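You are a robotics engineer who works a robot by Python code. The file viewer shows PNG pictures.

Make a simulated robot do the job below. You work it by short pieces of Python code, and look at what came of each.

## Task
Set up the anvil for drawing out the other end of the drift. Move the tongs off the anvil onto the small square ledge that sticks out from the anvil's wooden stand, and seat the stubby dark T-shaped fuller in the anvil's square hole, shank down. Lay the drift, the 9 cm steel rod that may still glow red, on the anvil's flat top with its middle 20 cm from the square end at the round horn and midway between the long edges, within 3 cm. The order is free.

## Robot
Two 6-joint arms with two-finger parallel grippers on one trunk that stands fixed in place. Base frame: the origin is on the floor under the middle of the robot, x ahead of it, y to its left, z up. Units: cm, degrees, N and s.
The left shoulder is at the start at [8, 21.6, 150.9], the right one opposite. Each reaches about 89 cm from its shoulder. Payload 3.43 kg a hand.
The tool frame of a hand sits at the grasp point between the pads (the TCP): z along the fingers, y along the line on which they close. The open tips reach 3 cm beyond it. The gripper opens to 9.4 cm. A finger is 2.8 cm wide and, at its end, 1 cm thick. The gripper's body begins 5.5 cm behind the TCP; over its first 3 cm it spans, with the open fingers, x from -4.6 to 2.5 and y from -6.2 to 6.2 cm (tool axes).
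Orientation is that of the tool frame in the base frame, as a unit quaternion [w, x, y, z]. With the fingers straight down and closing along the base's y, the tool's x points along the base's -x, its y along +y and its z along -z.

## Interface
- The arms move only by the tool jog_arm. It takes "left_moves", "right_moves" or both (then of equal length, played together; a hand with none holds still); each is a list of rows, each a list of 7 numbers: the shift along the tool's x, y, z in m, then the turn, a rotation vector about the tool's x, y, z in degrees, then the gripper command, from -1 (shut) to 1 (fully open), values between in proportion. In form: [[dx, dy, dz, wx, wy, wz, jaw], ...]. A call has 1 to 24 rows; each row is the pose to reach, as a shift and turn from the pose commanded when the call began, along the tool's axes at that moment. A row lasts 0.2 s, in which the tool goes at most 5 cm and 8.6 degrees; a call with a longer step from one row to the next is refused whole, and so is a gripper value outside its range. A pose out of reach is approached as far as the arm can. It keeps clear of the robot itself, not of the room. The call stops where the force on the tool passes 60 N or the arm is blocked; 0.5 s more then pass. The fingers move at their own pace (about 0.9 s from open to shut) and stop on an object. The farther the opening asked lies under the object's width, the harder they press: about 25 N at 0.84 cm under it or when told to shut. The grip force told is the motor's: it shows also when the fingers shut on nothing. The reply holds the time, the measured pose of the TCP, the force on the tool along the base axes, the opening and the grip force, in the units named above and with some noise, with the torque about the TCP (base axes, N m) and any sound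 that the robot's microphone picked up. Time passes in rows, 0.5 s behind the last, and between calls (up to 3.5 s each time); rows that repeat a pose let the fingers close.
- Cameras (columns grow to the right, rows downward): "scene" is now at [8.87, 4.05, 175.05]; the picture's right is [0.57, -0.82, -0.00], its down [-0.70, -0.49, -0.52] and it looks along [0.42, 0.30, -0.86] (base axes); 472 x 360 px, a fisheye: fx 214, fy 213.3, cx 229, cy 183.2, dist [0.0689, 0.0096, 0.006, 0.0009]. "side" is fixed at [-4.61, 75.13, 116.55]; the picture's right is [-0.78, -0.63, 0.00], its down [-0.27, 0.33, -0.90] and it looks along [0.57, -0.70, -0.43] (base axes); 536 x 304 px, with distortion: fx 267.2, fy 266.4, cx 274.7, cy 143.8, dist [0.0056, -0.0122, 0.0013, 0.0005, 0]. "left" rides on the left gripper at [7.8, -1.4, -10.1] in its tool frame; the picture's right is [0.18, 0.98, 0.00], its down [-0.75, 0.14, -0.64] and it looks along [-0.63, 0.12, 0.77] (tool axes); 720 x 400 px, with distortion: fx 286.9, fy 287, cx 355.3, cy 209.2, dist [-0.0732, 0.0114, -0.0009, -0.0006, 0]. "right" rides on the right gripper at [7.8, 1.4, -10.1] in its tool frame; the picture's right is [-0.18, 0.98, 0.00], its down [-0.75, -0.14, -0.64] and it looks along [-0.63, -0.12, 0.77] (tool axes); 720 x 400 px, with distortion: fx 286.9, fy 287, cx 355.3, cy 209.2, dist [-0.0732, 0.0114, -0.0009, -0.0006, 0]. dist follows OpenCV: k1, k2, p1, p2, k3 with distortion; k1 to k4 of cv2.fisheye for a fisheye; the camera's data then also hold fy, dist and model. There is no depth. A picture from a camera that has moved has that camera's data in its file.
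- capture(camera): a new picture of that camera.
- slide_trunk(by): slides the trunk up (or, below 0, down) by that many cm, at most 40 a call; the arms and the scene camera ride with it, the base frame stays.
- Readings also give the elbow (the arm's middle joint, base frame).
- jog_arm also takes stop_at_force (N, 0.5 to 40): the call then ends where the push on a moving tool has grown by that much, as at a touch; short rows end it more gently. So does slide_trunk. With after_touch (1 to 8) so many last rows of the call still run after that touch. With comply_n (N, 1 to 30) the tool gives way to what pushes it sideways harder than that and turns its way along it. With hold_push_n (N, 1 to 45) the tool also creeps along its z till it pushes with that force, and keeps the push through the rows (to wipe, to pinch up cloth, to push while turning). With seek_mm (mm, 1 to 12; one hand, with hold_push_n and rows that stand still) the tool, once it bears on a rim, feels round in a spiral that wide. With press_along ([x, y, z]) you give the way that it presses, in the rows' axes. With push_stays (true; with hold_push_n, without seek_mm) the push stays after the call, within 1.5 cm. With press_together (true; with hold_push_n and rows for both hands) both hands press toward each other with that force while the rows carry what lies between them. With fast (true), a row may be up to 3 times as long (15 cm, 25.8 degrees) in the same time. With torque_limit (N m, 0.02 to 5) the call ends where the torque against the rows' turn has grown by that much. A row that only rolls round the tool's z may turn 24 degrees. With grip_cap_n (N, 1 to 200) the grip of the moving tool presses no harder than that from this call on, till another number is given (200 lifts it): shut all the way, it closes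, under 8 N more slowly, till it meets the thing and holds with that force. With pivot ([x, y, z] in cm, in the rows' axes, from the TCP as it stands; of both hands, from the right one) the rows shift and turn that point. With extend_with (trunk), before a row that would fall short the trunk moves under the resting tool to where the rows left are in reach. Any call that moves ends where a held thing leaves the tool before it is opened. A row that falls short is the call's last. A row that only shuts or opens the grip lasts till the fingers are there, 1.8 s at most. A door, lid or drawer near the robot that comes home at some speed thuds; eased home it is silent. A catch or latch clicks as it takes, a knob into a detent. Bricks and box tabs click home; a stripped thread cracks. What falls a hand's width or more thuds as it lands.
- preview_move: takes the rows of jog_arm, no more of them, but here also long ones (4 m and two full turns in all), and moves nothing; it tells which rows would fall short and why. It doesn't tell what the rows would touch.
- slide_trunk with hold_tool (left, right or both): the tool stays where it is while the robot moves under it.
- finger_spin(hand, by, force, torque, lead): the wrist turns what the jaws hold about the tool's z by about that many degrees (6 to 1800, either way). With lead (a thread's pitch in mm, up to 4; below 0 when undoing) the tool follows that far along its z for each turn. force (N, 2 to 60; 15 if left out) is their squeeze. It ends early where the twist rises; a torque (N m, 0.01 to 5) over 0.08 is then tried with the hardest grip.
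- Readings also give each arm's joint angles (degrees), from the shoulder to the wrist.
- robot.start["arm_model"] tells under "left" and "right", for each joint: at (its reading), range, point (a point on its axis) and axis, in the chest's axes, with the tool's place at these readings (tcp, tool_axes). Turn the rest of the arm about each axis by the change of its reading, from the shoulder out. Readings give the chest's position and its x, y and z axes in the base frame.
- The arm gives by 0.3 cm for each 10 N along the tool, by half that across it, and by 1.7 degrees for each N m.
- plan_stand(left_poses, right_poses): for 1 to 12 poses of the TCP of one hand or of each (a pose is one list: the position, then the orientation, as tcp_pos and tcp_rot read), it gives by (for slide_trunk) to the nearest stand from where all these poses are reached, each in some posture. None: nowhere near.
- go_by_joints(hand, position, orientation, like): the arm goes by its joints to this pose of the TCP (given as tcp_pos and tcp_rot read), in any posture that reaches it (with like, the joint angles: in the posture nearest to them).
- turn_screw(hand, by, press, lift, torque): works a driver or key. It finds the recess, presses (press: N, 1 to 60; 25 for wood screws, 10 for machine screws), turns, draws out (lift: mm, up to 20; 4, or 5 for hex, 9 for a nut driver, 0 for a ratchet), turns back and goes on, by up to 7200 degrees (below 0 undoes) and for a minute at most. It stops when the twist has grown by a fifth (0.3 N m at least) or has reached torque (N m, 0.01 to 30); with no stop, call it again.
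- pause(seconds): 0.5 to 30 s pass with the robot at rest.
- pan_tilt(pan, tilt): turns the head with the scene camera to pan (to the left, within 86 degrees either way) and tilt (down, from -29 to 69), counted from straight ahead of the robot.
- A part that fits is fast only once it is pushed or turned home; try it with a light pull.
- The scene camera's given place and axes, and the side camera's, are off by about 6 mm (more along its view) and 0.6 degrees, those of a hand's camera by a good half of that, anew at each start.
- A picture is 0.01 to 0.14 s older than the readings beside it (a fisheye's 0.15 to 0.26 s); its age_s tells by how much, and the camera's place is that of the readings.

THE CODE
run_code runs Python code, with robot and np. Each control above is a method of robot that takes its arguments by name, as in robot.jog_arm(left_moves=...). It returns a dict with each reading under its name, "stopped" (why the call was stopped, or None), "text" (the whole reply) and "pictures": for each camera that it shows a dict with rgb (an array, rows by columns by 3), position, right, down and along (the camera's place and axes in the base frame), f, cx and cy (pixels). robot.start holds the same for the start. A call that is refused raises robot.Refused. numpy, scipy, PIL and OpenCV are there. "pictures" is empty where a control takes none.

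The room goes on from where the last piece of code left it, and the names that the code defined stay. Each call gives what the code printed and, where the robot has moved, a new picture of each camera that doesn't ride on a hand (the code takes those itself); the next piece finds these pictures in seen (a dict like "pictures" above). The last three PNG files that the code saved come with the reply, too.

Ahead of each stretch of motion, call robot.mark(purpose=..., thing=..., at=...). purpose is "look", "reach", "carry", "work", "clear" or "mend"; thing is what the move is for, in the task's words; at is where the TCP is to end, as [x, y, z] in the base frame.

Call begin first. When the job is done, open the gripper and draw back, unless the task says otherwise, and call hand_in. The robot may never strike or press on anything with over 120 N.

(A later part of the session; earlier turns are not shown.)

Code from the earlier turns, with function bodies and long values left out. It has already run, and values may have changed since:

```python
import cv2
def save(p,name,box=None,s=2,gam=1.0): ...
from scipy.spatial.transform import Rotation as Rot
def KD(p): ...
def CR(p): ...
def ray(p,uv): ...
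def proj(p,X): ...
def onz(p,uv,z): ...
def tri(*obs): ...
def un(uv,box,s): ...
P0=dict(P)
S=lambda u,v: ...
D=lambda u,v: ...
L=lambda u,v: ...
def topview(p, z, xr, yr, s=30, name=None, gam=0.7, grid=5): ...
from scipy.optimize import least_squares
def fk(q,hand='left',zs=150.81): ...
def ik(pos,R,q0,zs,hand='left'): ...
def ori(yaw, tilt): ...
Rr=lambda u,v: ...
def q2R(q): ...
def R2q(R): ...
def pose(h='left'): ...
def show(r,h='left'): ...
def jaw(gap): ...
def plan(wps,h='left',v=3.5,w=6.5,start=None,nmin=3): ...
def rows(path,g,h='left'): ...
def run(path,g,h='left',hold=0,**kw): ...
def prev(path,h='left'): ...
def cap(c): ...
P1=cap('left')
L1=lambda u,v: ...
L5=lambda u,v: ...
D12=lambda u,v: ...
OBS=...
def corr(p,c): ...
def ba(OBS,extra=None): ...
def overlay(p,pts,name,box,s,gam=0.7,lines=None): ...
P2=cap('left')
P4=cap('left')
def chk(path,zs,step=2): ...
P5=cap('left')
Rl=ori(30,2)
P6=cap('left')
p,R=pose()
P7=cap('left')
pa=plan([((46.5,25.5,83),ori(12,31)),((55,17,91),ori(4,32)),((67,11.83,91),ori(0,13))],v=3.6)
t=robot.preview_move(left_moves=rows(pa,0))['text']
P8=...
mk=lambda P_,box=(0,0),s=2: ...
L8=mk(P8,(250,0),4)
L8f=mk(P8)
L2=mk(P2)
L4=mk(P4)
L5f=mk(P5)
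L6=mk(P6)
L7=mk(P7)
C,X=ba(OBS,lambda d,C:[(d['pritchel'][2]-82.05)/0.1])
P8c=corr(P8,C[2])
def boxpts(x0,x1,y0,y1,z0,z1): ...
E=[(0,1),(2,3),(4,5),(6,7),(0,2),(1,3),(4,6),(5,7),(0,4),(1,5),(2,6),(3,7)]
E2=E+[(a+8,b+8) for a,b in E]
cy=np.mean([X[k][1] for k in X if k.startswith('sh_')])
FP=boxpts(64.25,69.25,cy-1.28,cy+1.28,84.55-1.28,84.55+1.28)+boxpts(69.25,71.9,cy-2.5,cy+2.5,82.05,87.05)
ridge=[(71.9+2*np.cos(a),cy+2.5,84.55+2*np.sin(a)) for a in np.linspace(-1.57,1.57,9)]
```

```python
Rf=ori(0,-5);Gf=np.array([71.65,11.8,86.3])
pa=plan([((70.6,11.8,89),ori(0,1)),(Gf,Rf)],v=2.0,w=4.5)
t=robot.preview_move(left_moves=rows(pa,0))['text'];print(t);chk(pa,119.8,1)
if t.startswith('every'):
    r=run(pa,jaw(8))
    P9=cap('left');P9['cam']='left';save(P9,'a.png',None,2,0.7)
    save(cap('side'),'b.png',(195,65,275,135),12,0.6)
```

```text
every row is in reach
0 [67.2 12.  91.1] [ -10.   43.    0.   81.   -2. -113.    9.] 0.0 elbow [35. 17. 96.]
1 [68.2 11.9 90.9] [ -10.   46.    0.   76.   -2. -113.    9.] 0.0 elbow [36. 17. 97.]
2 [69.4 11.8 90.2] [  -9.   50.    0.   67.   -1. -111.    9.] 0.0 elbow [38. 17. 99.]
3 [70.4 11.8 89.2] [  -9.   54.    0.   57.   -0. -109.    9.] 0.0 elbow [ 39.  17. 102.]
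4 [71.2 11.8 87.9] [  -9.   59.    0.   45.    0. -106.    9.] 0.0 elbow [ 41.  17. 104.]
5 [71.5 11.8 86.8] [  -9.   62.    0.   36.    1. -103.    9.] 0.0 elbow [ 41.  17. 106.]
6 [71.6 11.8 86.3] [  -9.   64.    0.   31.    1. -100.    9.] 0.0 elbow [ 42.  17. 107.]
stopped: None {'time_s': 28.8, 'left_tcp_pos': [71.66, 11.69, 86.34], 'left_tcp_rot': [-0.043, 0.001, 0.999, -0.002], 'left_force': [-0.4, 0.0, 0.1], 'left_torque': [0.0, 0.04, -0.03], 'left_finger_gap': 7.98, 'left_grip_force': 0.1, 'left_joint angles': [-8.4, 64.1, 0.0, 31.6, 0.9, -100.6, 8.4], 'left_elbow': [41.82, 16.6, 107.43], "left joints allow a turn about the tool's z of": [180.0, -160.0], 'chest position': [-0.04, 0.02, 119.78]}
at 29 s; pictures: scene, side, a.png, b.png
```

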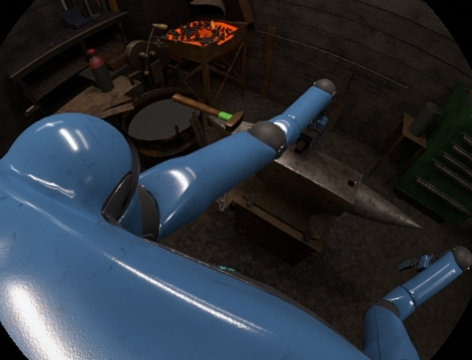

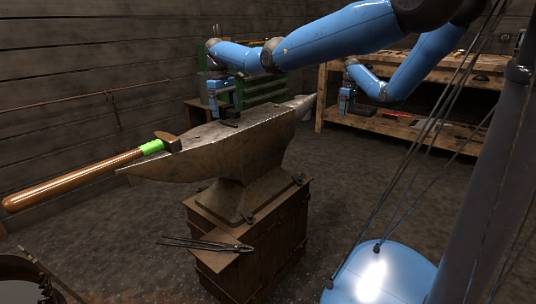

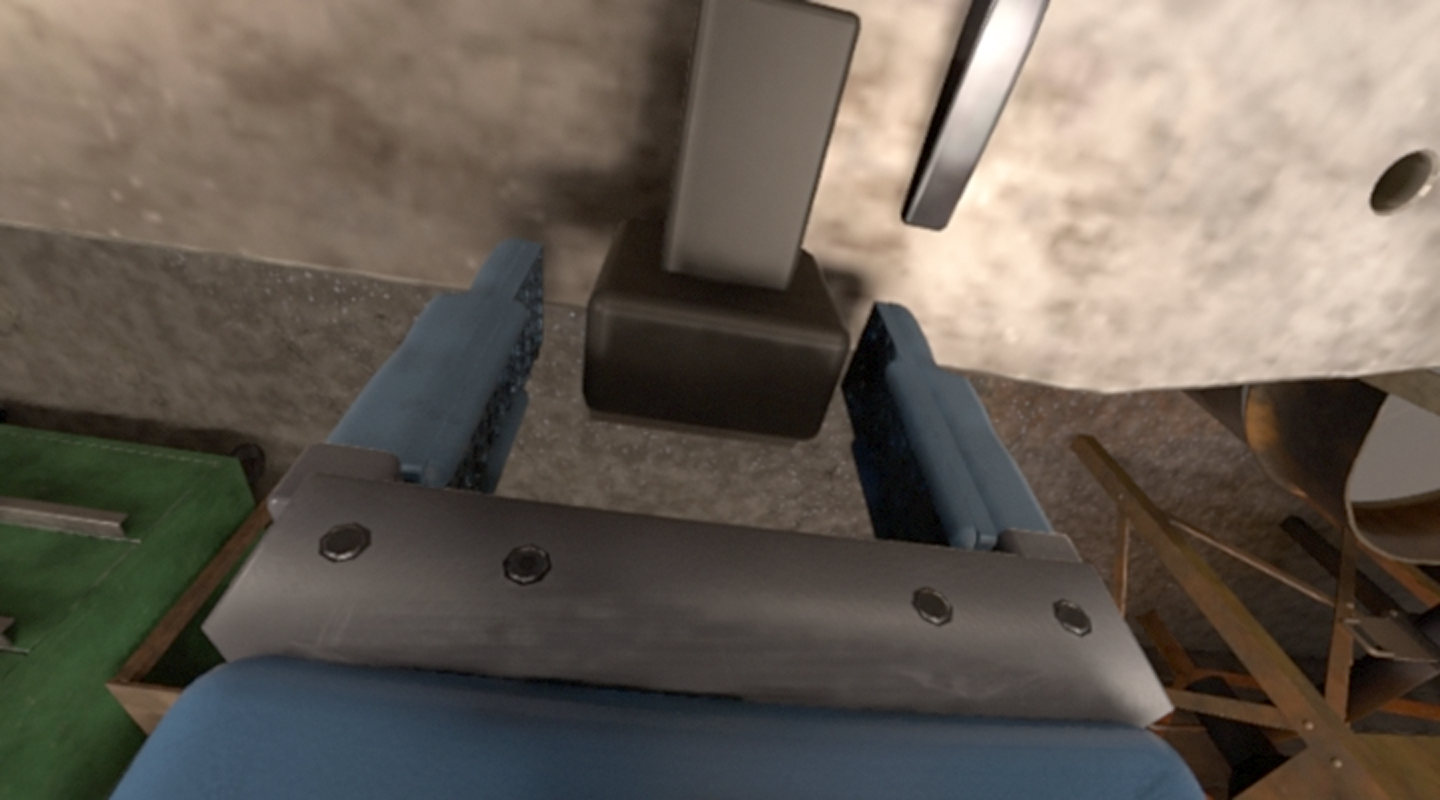

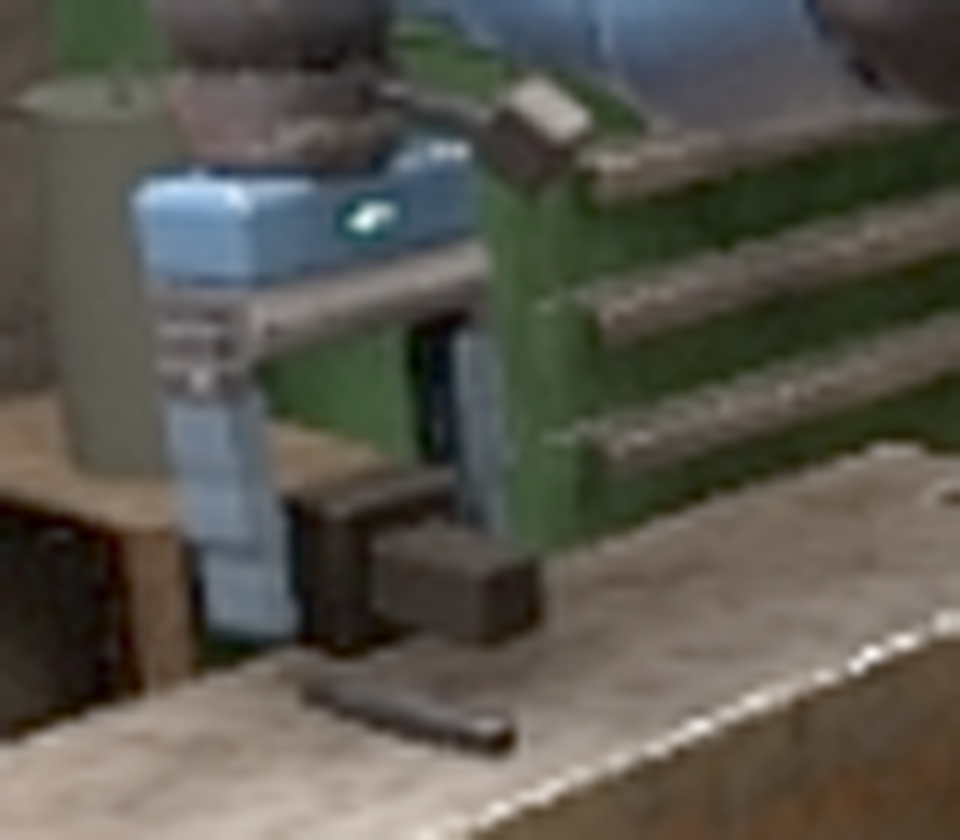

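```python
r=robot.jog_arm(left_moves=[[0,0,0,0,0,0,-1]]);show(r)
P10=cap('left');P10['cam']='left';T10=pose()
robot.mark(purpose='carry',thing='fuller',at=[63.7,-11.7,84.3])
p,R=pose()
pa=plan([(p+[-0.3,0,2.5],ori(0,-4)),((69.5,6,91.5),ori(0,4)),((66.5,-3,92),ori(0,14))],v=2.6,w=5)
t=robot.preview_move(left_moves=rows(pa,-1))['text'];print(t);chk(pa,119.8,2)
if t.startswith('every') and 4.4<r['left_finger_gap']<5.4:
    r=run(pa,-1)
    P11=cap('left');P11['cam']='left';T11=pose();save(P11,'b.png',None,2,0.7)
    topview(corr(P11,C[2]),82.07,(56,74),(-18,0),50,'c.png',grid=1)
save(P10,'a.png',None,2,0.7)
```

```text
stopped: None {'time_s': 30.1, 'left_tcp_pos': [71.71, 11.7, 86.33], 'left_tcp_rot': [-0.043, 0.001, 0.999, -0.002], 'left_force': [-1.3, 1.2, 1.0], 'left_mean force': [-0.73, 0.27, 0.37], 'left_torque': [-0.03, -0.01, 0.01], 'left_finger_gap': 5.63, 'left_grip_force': 24.8, 'left_joint angles': [-8.4, 64.5, 0.0, 30.7, 0.9, -100.2, 8.4], 'left_elbow': [41.66, 16.62, 107.54], "left joints allow a turn about the tool's z of": [180.0, -160.0], 'chest position': [-0.07, 0.03, 119.78]}
every row is in reach
0 [71.7 11.7 87.1] [  -9.   64.    0.   33.    1. -102.    9.] 0.0 elbow [ 42.  17. 107.]
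2 [70.8 10.3 90.3] [ -10.   59.    0.   49.    0. -110.   10.] 0.0 elbow [ 40.  16. 104.]
4 [69.5  5.9 91.5] [ -15.   55.    0.   60.   -1. -111.   14.] 0.0 elbow [ 39.  14. 102.]
6 [68.   1.5 91.9] [ -20.   51.    0.   68.   -3. -110.   18.] 0.0 elbow [ 37.  11. 100.]
8 [66.7 -2.3 92. ] [ -24.   49.    0.   71.   -6. -108.   21.] 0.0 elbow [35. 10. 99.]
9 [66.5 -3.  92. ] [ -25.   49.    0.   72.   -6. -108.   22.] 0.0 elbow [35.  9. 99.]
at 30 s; pictures: scene, side, a.png
```

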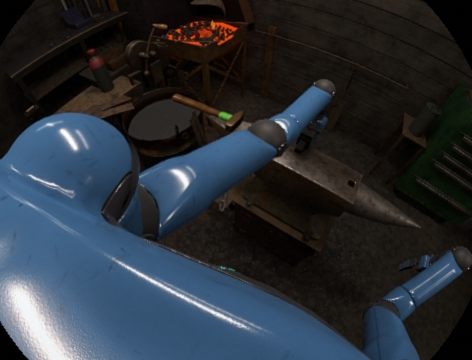

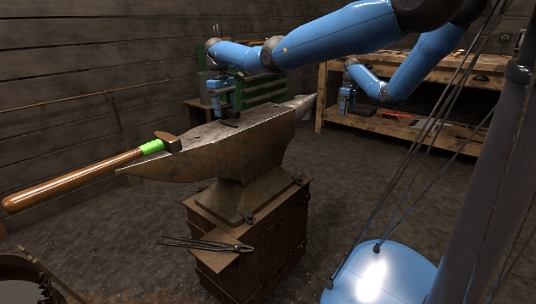

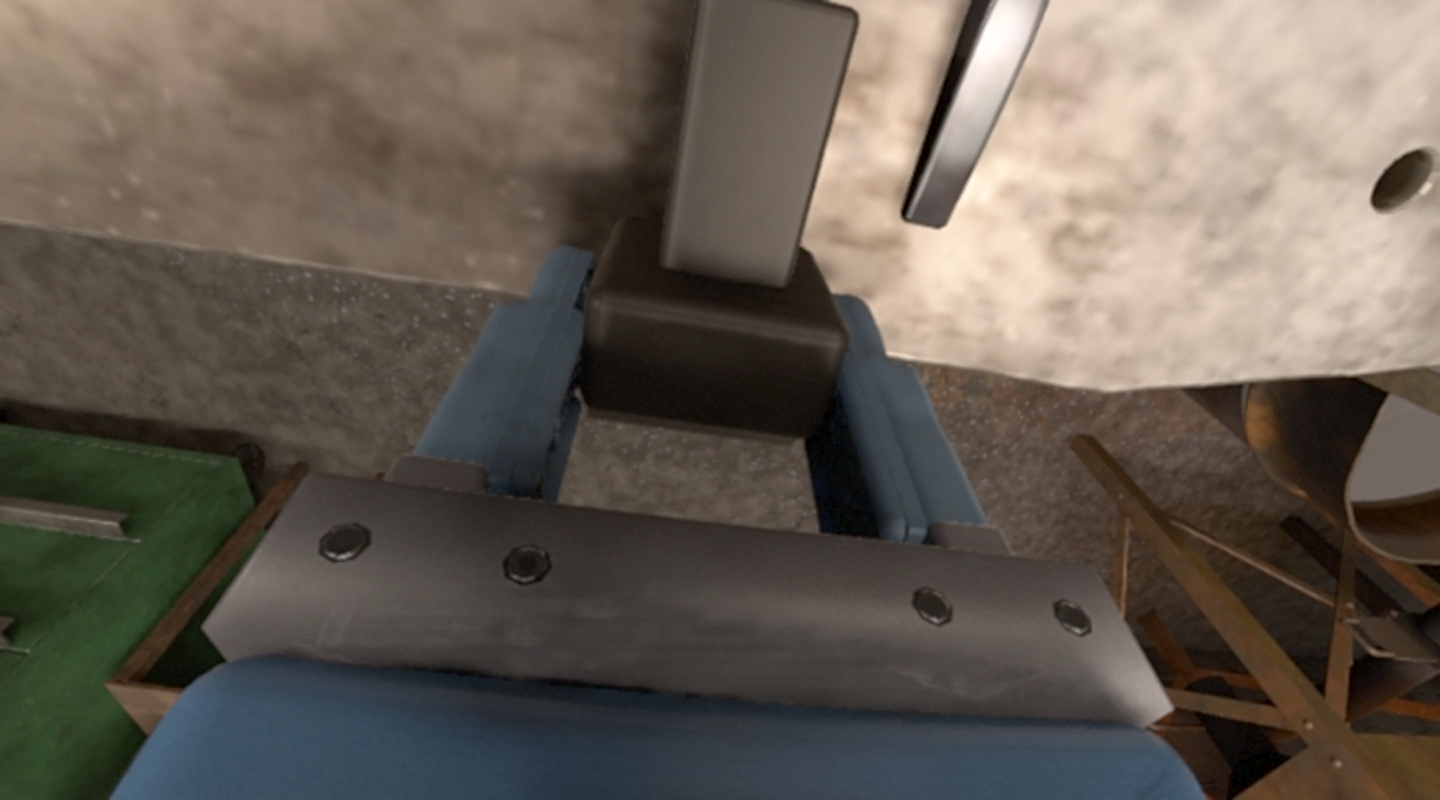

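```python
r=run(pa,-1)
P11=cap('left');P11['cam']='left';T11=pose();save(P11,'b.png',None,2,0.7)
topview(corr(P11,C[2]),82.07,(56,74),(-18,0),50,'c.png',grid=1)
topview(corr(P1,C[2]),82.07,(56,74),(-18,0),50,'a.png',grid=1)
```

```text
stopped: None {'time_s': 32.7, 'left_tcp_pos': [66.65, -2.9, 91.98], 'left_tcp_rot': [0.121, -0.001, 0.993, 0.004], 'left_force': [-0.5, 0.6, -8.6], 'left_torque': [0.01, -0.09, -0.01], 'left_finger_gap': 5.63, 'left_grip_force': 25.0, 'left_joint angles': [-24.6, 48.9, 0.0, 72.0, -6.4, -108.2, 22.0], 'left_elbow': [34.71, 9.4, 98.86], "left joints allow a turn about the tool's z of": [190.0, -150.0], 'chest position': [0.25, -0.05, 119.88]}
at 33 s; pictures: scene, side, b.png, c.png, a.png
```

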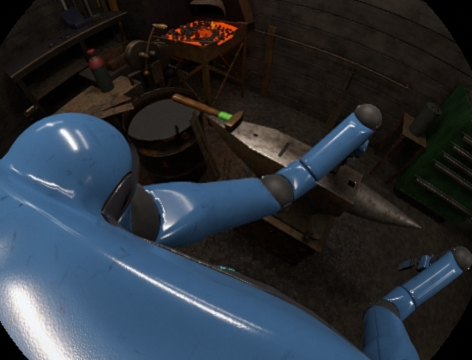

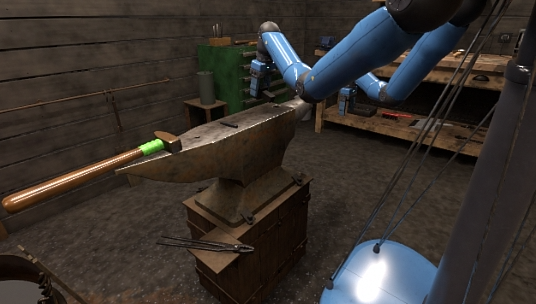

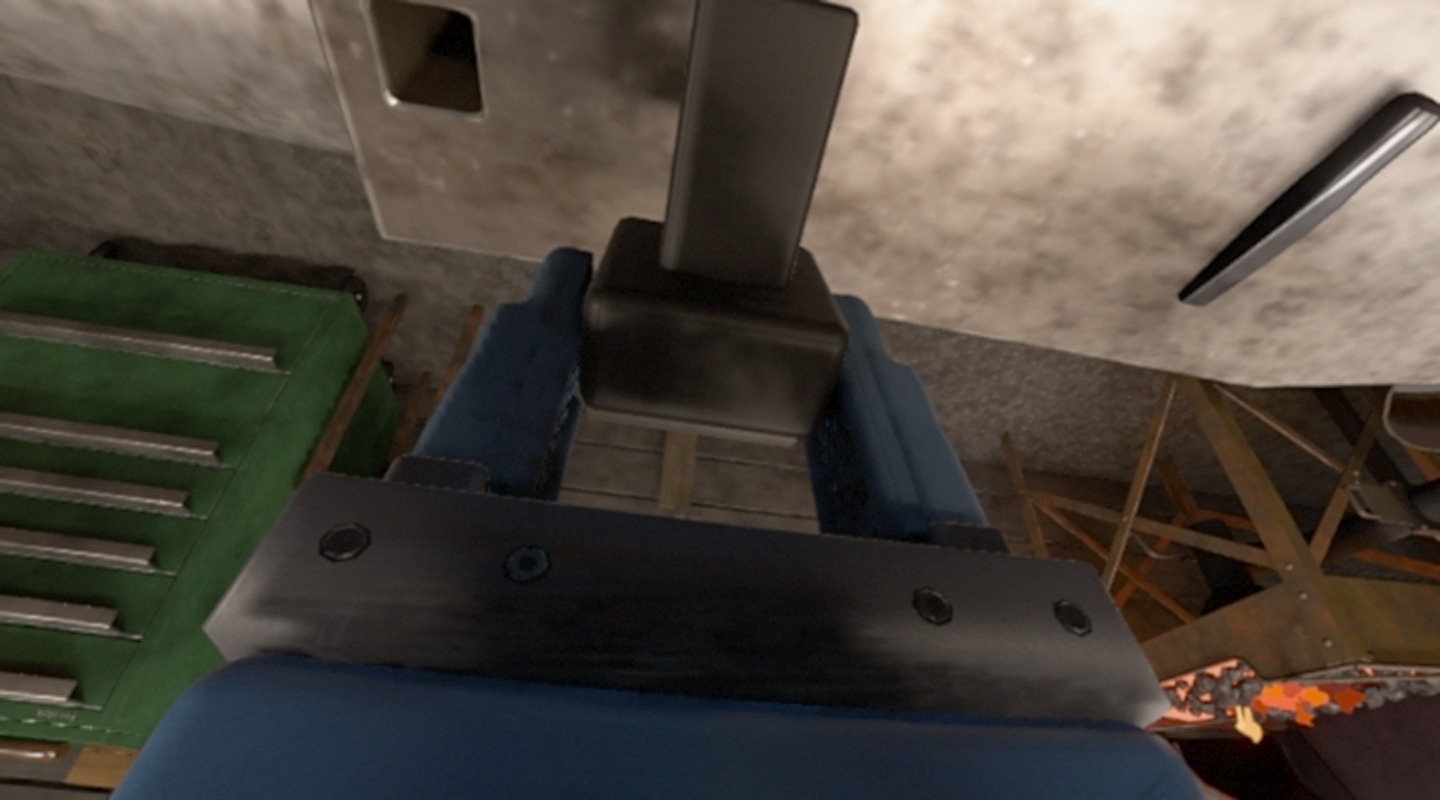

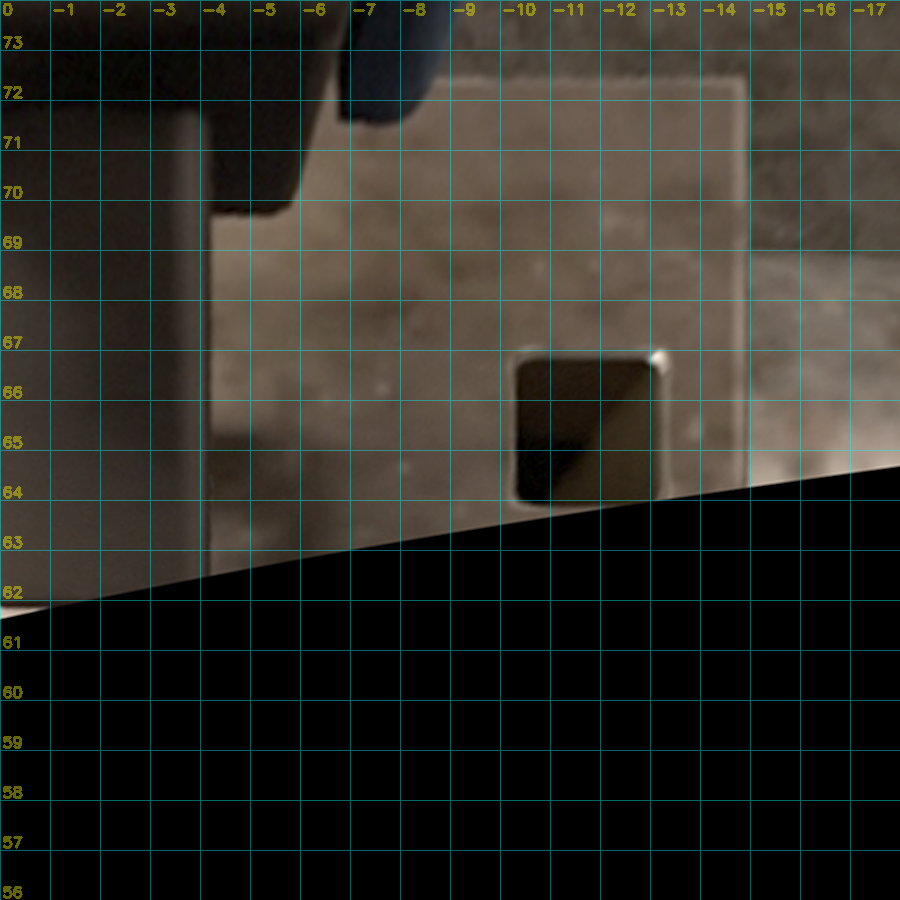

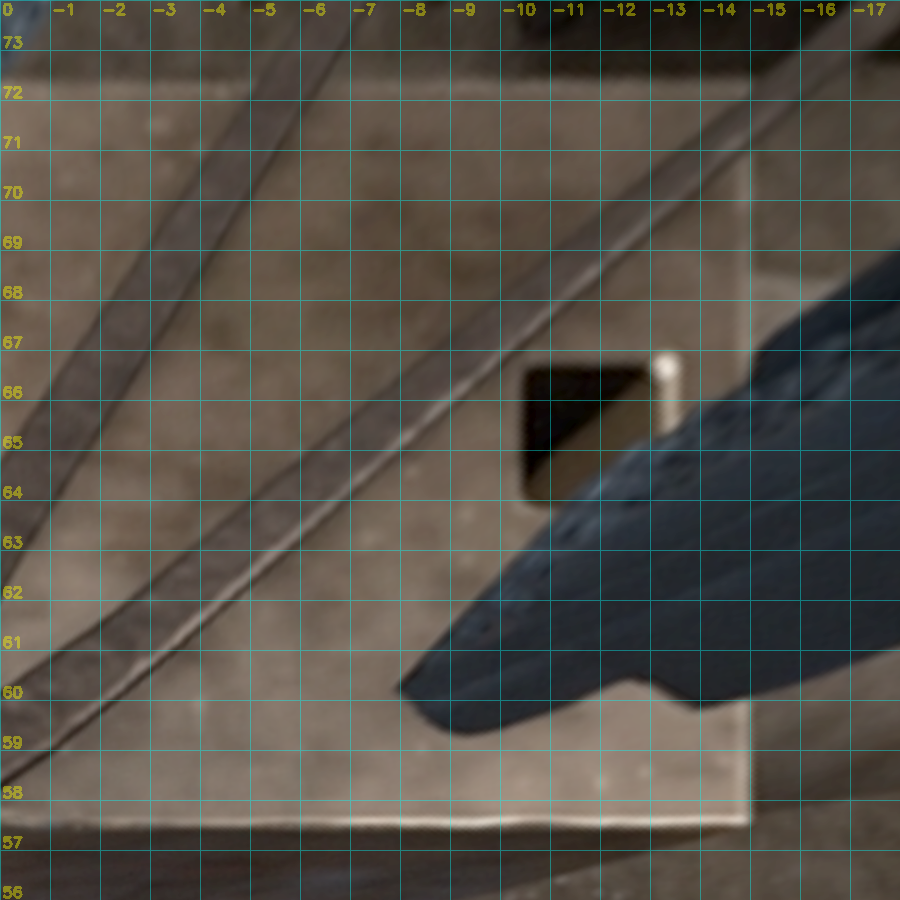

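```python
tipT=T10[1].T@(np.array([64.55,11.78,84.66])-T10[0]);print(tipT)
RY=Rot.from_euler('y',-90,degrees=True).as_matrix()
Rh=ori(0,85.1);H=np.array([65.4,-11.78,82.07])
hv=H+[0,0,1.3]-Rh@tipT;print(hv)
pa=plan([((65,-8.5,92),ori(0,52)),(hv,Rh)],v=2.6,w=6)
t=robot.preview_move(left_moves=rows(pa,-1))['text'];print(t);chk(pa,119.8,2)
for p,R in pa[::2]: print((p+R@tipT).round(1),(p+R@[9.5,-1.4,-10]).round(1))
if t.startswith('every'):
    r=run(pa,-1)
    P12=cap('left');P12['cam']='left';T12=pose();save(P12,'a.png',None,2,0.7)
    print('tip',T12[0]+T12[1]@tipT, Rot.from_matrix(T12[1]@Rh.T).as_rotvec(degrees=True))
    save(cap('side'),'b.png',(240,60,340,140),10,0.6)
    save(cap('scene'),'c.png',(315,150,385,215),14,0.6)
```

```text
[6.99 0.07 2.28]
[ 63.73 -11.85  90.53]
every row is in reach
0 [66.6 -3.2 92. ] [ -25.   48.    0.   73.   -7. -107.   22.] 0.0 elbow [35.  9. 98.]
2 [66.1 -4.9 92. ] [ -28.   43.    0.   81.  -12. -101.   24.] 0.0 elbow [32.  9. 96.]
4 [65.6 -6.6 92. ] [-32.  37.   0.  87. -19. -91.  26.] 0.0 elbow [29.  8. 93.]
6 [65.1 -8.2 92. ] [-36.  32.   0.  91. -27. -80.  30.] 0.0 elbow [26.  9. 91.]
8 [64.6 -9.6 91.8] [-39.  28.   0.  91. -36. -69.  36.] 0.0 elbow [24.  9. 89.]
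10 [ 64.2 -10.8  91.3] [-42.  24.   0.  89. -49. -57.  47.] 0.0 elbow [22. 10. 88.]
12 [ 63.8 -11.7  90.7] [-43.  22.   0.  84. -65. -49.  61.] 0.0 elbow [20. 10. 88.]
13 [ 63.7 -11.9  90.5] [-43.  22.   0.  83. -68. -47.  64.] 0.0 elbow [20. 10. 88.]
[60.5 -3.2 87.9] [54.7 -4.7 99. ]
[60.8 -4.8 86.9] [53.2 -6.3 96.9]
[61.5 -6.5 85.9] [52.  -8.  94.1]
[62.3 -8.1 85.2] [51.3 -9.6 91.3]
[63.3 -9.5 84.6] [ 51.3 -11.   88.3]
[ 64.3 -10.7  83.9] [ 51.9 -12.2  85.1]
[ 65.2 -11.6  83.4] [ 52.7 -13.1  82.4]
stopped: None {'time_s': 36.7, 'left_tcp_pos': [63.55, -11.87, 90.65], 'left_tcp_rot': [0.675, -0.001, 0.738, -0.003], 'left_force': [0.2, -0.6, -8.7], 'left_torque': [0.01, 0.09, 0.0], 'left_finger_gap': 5.63, 'left_grip_force': 24.9, 'left_joint angles': [-43.5, 21.6, 0.0, 84.0, -67.9, -47.6, 63.9], 'left_elbow': [20.22, 9.89, 87.46], "left joints allow a turn about the tool's z of": [230.0, -100.0], 'chest position': [0.23, -0.06, 119.88]}
tip [ 65.2  -11.84  83.48] [-0.33  0.21 -0.15]
at 37 s; pictures: scene, side, a.png, b.png, c.png
```

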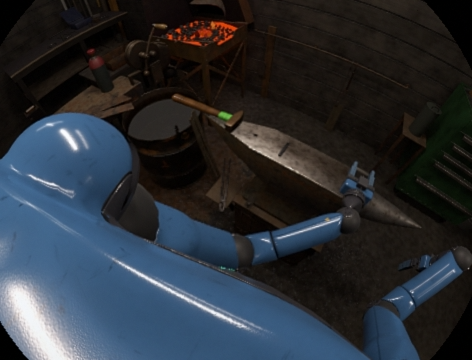

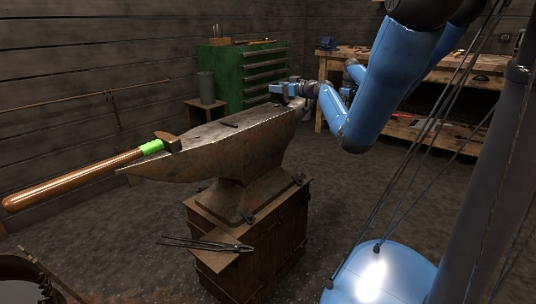

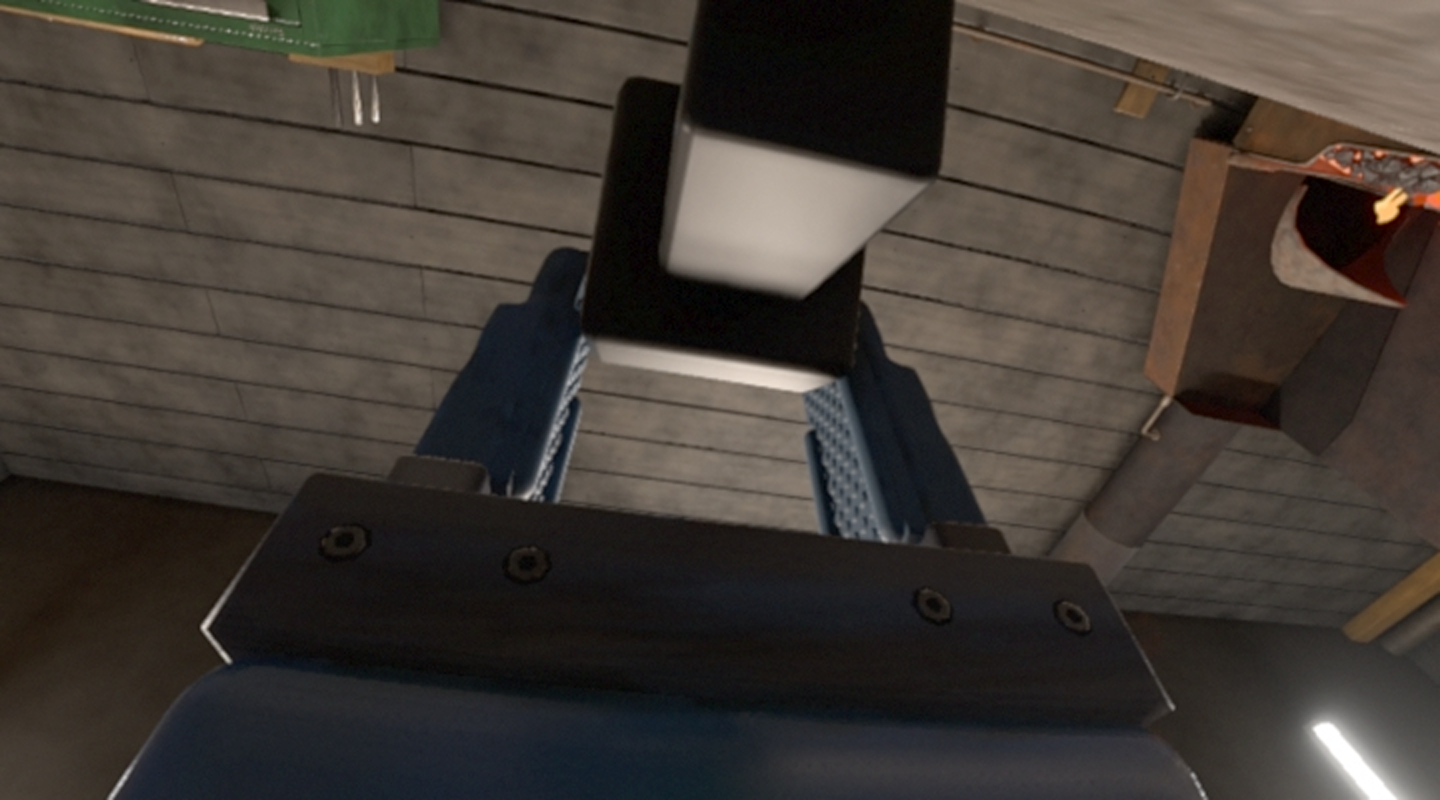

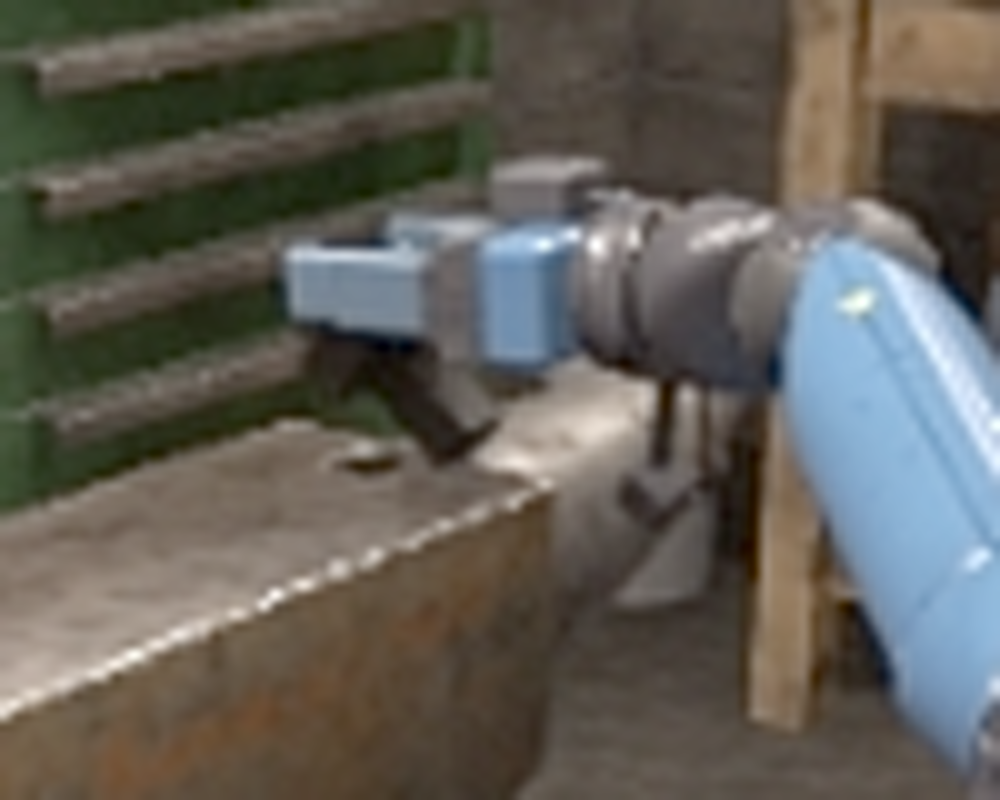

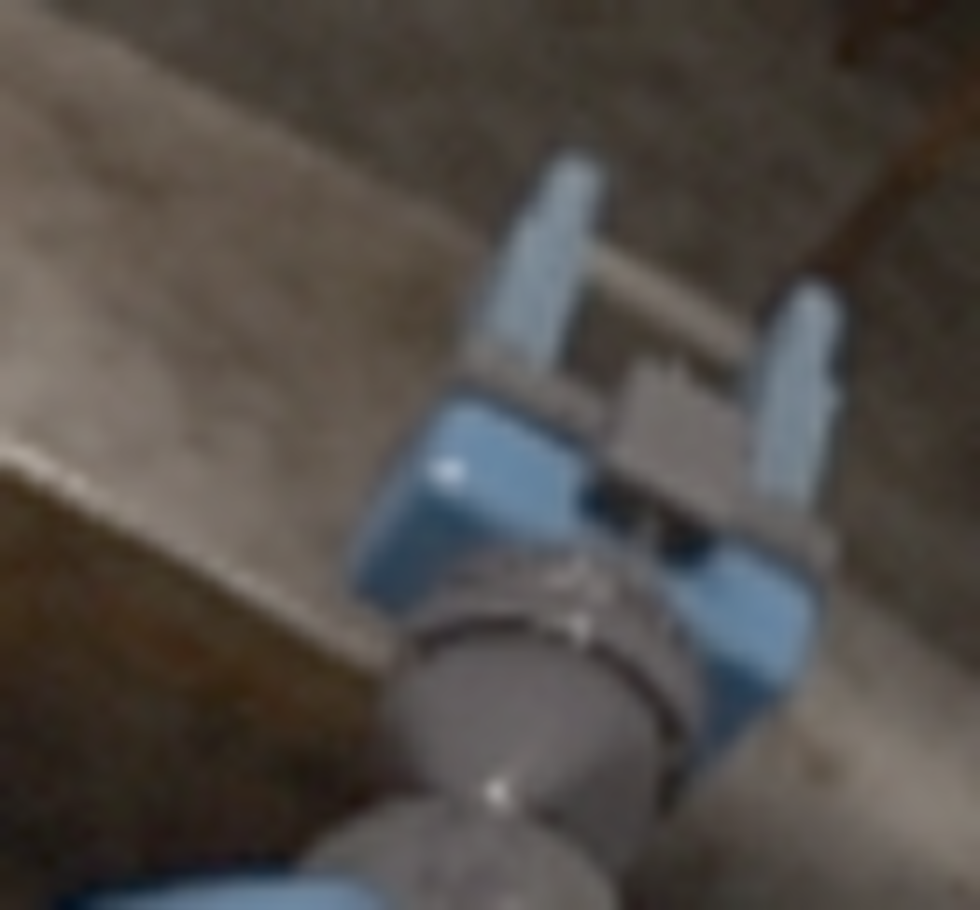

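```python
# fuller frame: origin at the shank root centre, a = toward the shank tip, b = tool y, c = tool z side
def fpose(x):
    return np.array([x[0],x[3],x[1]]),Rot.from_euler('y',x[2],degrees=True).as_matrix()
hw=1.3;SL=4.9;cw=2.55
MP={'eTR':(SL,-hw,-hw),'eTL':(SL,hw,-hw),'eBR':(SL,-hw,hw),'eBL':(SL,hw,hw),'rTR':(0,-hw,-hw),'rTL':(0,hw,-hw),'cBR':(0,-cw,cw),'cBL':(0,cw,cw),'cTR':(0,-cw,-cw),'cTL':(0,cw,-cw)}
def fitf(Pc,T,obs,x0):
    Pc=corr(Pc,C[2])
    def f(x):
        t,R=fpose(x);W=np.array([T[0]+T[1]@(t+R@MP[k]) for k in obs])
        return (proj(Pc,W)-np.array([un(v,(0,0),2) for v in obs.values()])).ravel()
    s=least_squares(f,x0,loss='soft_l1');print(s.x,s.fun.round(1));return s.x
def fmodel(T,x):
    t,R=fpose(x)
    pts=boxpts(0,SL,-hw,hw,-hw,hw)+boxpts(-2.6,0,-cw,cw,-cw,cw)+[(-2.6-2.1*np.cos(a),2.8,2.1*np.sin(a)) for a in np.linspace(-1.57,1.57,9)]
    return [T[0]+T[1]@(t+R@np.array(a)) for a in pts]
xa=fitf(P11,T11,{'eTL':(860,9),'rTR':(660,268),'rTL':(789,289),'cBR':(622,216),'cTR':(585,296),'cTL':(847,330)},[2.1,1.8,-5,0])
xb=fitf(P12,T12,{'eTR':(681,121),'eTL':(941,179),'rTR':(660,269),'rTL':(804,299),'cBR':(622,74),'cTR':(582,334),'cTL':(854,379)},[2,0,35,0])
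def icr(xa,xb):
    ta,Ra=fpose(xa);tb,Rb=fpose(xb);Q=(Rb@Ra.T);d=tb-Q@ta
    return np.linalg.solve((np.eye(3)-Q)[np.ix_([0,2],[0,2])],d[[0,2]])
print('centre of swivel (tool x,z)',icr(xa,xb))
overlay(corr(P12,C[2]),fmodel(T12,xb),'a.png',(250,0,500,260),4,0.6,E2)
overlay(corr(P11,C[2]),fmodel(T11,xa),'c.png',(250,0,500,260),4,0.6,E2)
overlay(corr(cap('side'),C[1]),fmodel(T12,xb),'b.png',(255,70,315,120),16,0.6,E2)
Pn=cap('left');print(np.abs(cv2.GaussianBlur(Pn['rgb'],(5,5),0).astype(float)-cv2.GaussianBlur(P12['rgb'],(5,5),0))[20:200,290:480].max())
```

```text
[ 2.16  1.77 -7.04  0.09] [ 0.3  1.1 -0.3  1.3 -0.9  1.8 -1.6 -1.7  0.1 -6.8  6.9 -0.9]
[ 3.62  0.13 46.26  0.11] [ 0.5  0.7 -0.7 -1.4  0.4  3.8 -1.   0.7  0.5 -4.6 -1.3  0.3  2.6 -0.6]
centre of swivel (tool x,z) [ 1.25 -0.5 ]
17.0
at 37 s; pictures: a.png, c.png, b.png
```

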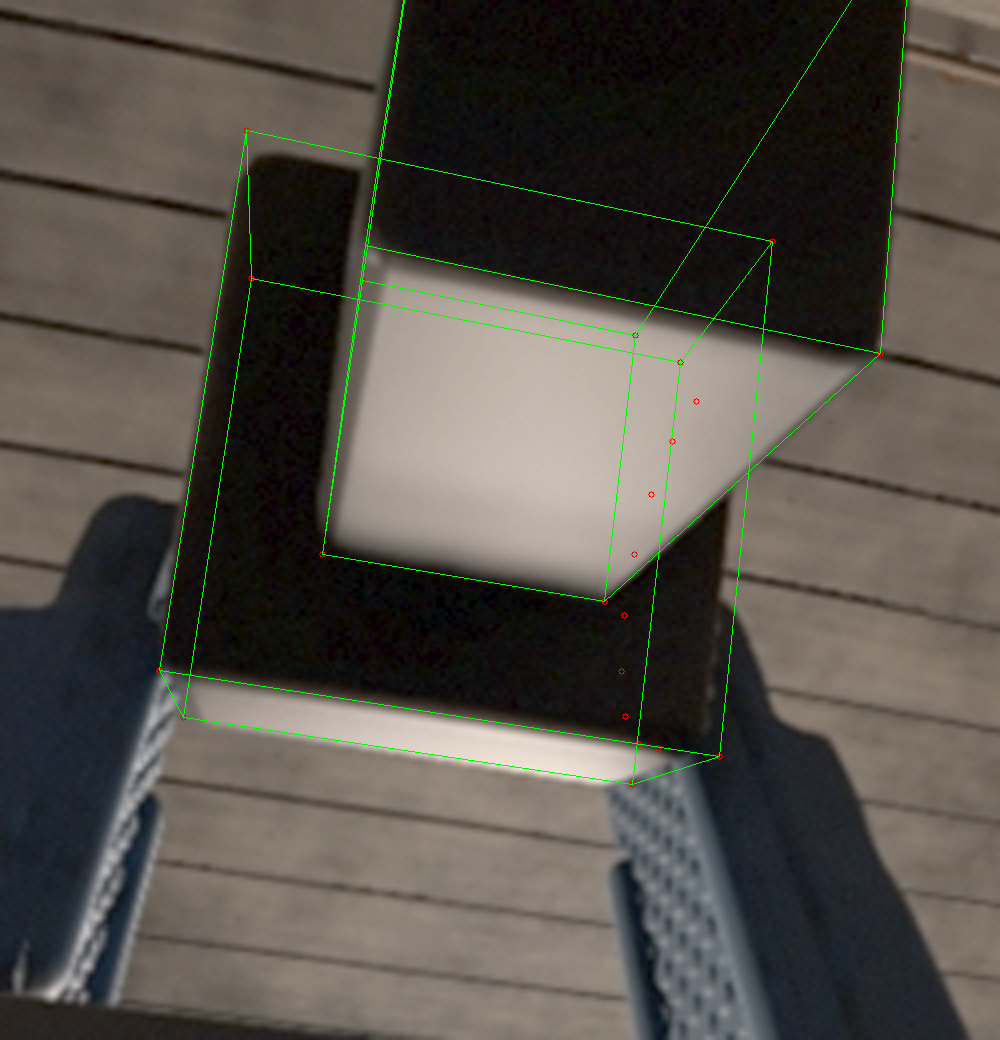

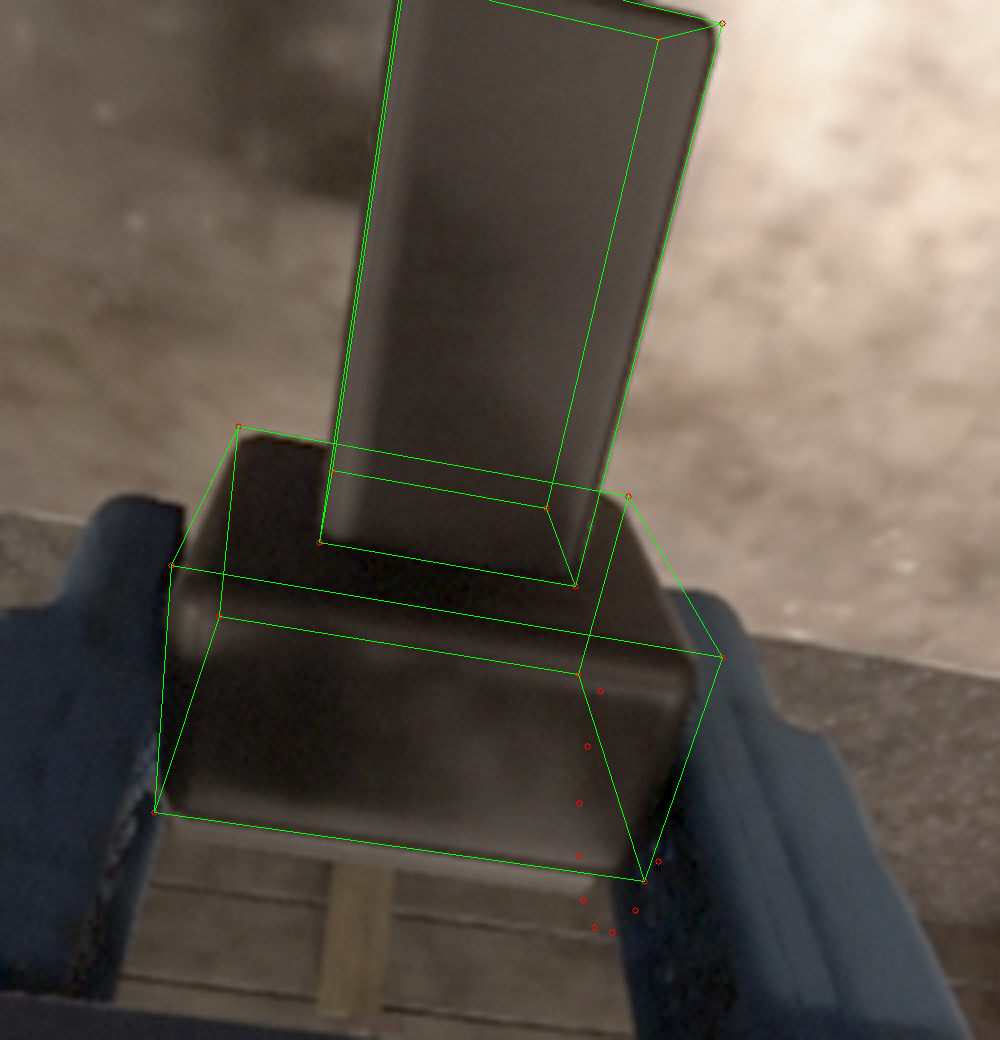

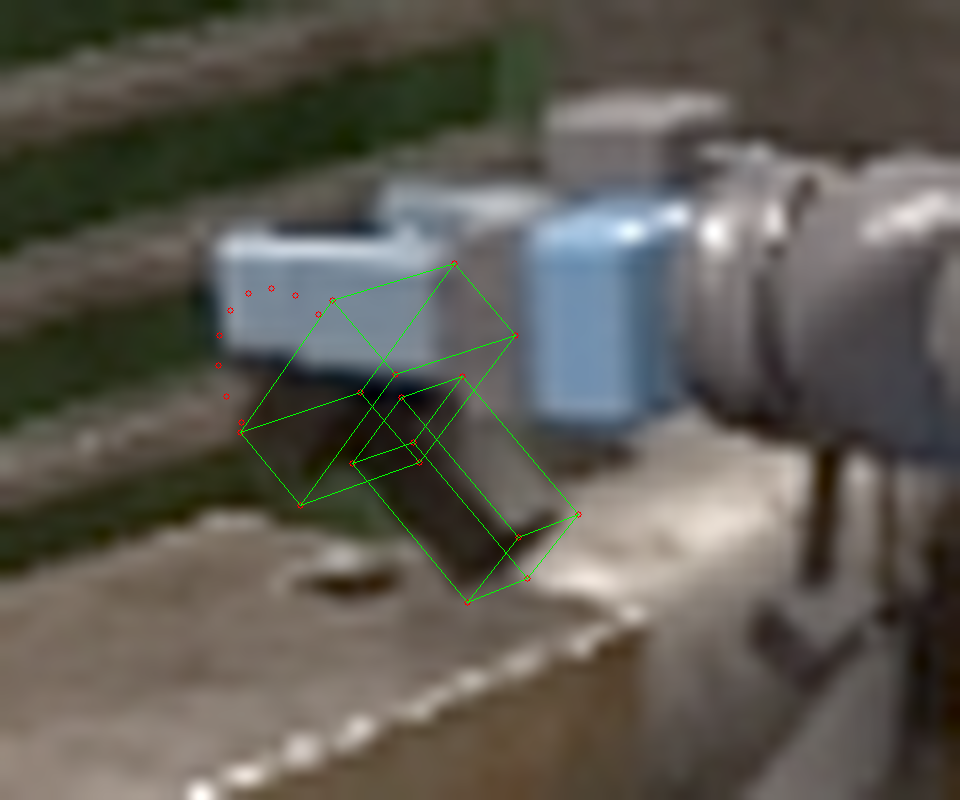

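```python
tb,Rb=fpose(xb);colT=tb+Rb@[-1.3,0,0];colT[1]=0
Rd=ori(80,46.5);Gd=np.array([64.5,1.0,84.62])-Rd@colT;print(Gd)
robot.mark(purpose='mend',thing='fuller',at=list(map(float,Gd)))
pa=plan([((63.8,-6,91.2),ori(35,58)),(Gd+[0,0,1.3],Rd)],v=2.4,w=6)
t=robot.preview_move(left_moves=rows(pa,-1))['text'];print(t);chk(pa,119.8,3)
print('lowest',[round(min(a[2] for a in fmodel(T,xb)),1) for T in pa])
rc=np.array([64.5+1.3*np.cos(1.396),1+1.3*np.sin(1.396),84.62])
Rg=ori(80,-55);Gg=rc-1.0*Rg[:,2]
pb=plan([(rc+[0,0,2.2],ori(80,0)),(Gg,Rg)],start=(Gd,Rd),w=7.5)
chk(pa+pb,119.8,4)
print(robot.preview_move(left_moves=rows(pa[::2]+pb[::2]+pb[-1:],-1))['text'])
```

```text
[64.69  2.08 87.33]
every row is in reach
0 [ 63.6 -11.7  90.7] [-44.  22.   0.  84. -66. -50.  63.] 0.0 elbow [20. 10. 88.]
3 [63.6 -9.9 91.1] [-44.  27.   0.  84. -59. -67.  58.] 0.0 elbow [22.  8. 89.]
6 [63.7 -7.6 91.2] [-43.  34.   0.  79. -56. -83.  60.] 0.0 elbow [25.  6. 92.]
9 [63.9 -4.9 91.1] [-41.  41.   0.  70. -56. -96.  69.] 0.0 elbow [28.  4. 95.]
12 [64.2 -1.9 90.3] [ -38.   47.    0.   59.  -54. -105.   80.] 0.0 elbow [31.  4. 98.]
15 [64.6  1.1 89.1] [ -34.   53.    0.   46.  -48. -110.   95.] 0.0 elbow [ 34.   4. 101.]
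17 [64.7  2.1 88.6] [ -32.   56.    0.   41.  -46. -111.  100.] 0.0 elbow [ 35.   5. 103.]
lowest [np.float64(83.1), np.float64(83.4), np.float64(83.8), np.float64(84.2), np.float64(84.6), np.float64(85.0), np.float64(85.3), np.float64(85.5), np.float64(85.6), np.float64(85.5), np.float64(85.4), np.float64(85.1), np.float64(84.9), np.float64(84.5), np.float64(84.2), np.float64(83.8), np.float64(83.5), np.float64(83.4)]
0 [ 63.6 -11.7  90.7] [-44.  22.   0.  84. -66. -50.  63.] 0.0 elbow [20. 10. 88.]
4 [63.6 -9.2 91.1] [-44.  29.   0.  83. -58. -73.  58.] 0.0 elbow [23.  7. 90.]
8 [63.8 -5.8 91.2] [-42.  38.   0.  73. -56. -92.  65.] 0.0 elbow [27.  5. 94.]
12 [64.2 -1.9 90.3] [ -38.   47.    0.   59.  -54. -105.   80.] 0.0 elbow [31.  4. 98.]
16 [64.6  1.7 88.8] [ -33.   55.    0.   43.  -47. -111.   99.] 0.0 elbow [ 35.   4. 102.]
20 [64.7  2.1 87.2] [ -29.   52.    0.   52.  -33. -112.   99.] 0.0 elbow [ 35.   7. 101.]
24 [64.7  2.3 86.9] [ -20.   48.    0.   65.   -3. -113.   99.] 0.0 elbow [36. 12. 98.]
28 [64.8  2.6 86.2] [ -10.   45.    0.   66.   28. -109.   99.] 0.0 elbow [36. 17. 97.]
32 [64.9  3.  85.3] [  -2.   44.    0.   55.   53. -102.   93.] 0.0 elbow [36. 20. 96.]
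33 [64.9  3.1 85.2] [  -2.   44.    0.   54.   56. -101.   92.] 0.0 elbow [36. 21. 96.]
every row is in reach
at 37 s; pictures: scene, side
```

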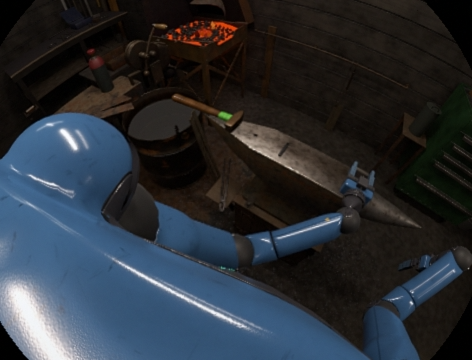

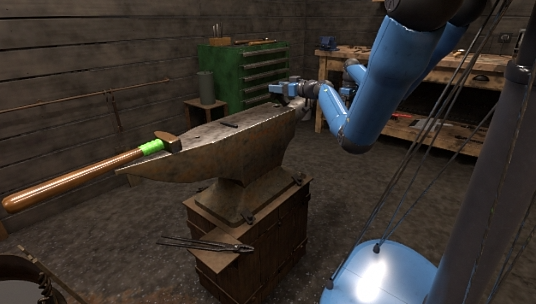

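```python
r=run(pa,-1)
P13=cap('left');P13['cam']='left';T13=pose()
overlay(corr(P13,C[2]),fmodel(T13,xb),'a.png',(0,0,720,400),2,0.6,E2)
overlay(corr(cap('side'),C[1]),fmodel(T13,xb),'b.png',(225,70,295,130),14,0.6,E2)
```

```text
stopped: None {'time_s': 40.8, 'left_tcp_pos': [64.81, 2.13, 88.62], 'left_tcp_rot': [0.305, -0.591, 0.703, 0.255], 'left_force': [0.2, 0.2, -9.3], 'left_torque': [0.12, -0.02, 0.0], 'left_finger_gap': 5.63, 'left_grip_force': 25.6, 'left_joint angles': [-32.3, 55.6, 0.0, 41.7, -46.4, -111.1, 100.3], 'left_elbow': [34.89, 4.54, 102.29], "left joints allow a turn about the tool's z of": [270.0, -70.0], 'chest position': [0.25, -0.05, 119.88]}
at 41 s; pictures: scene, side, a.png, b.png
```

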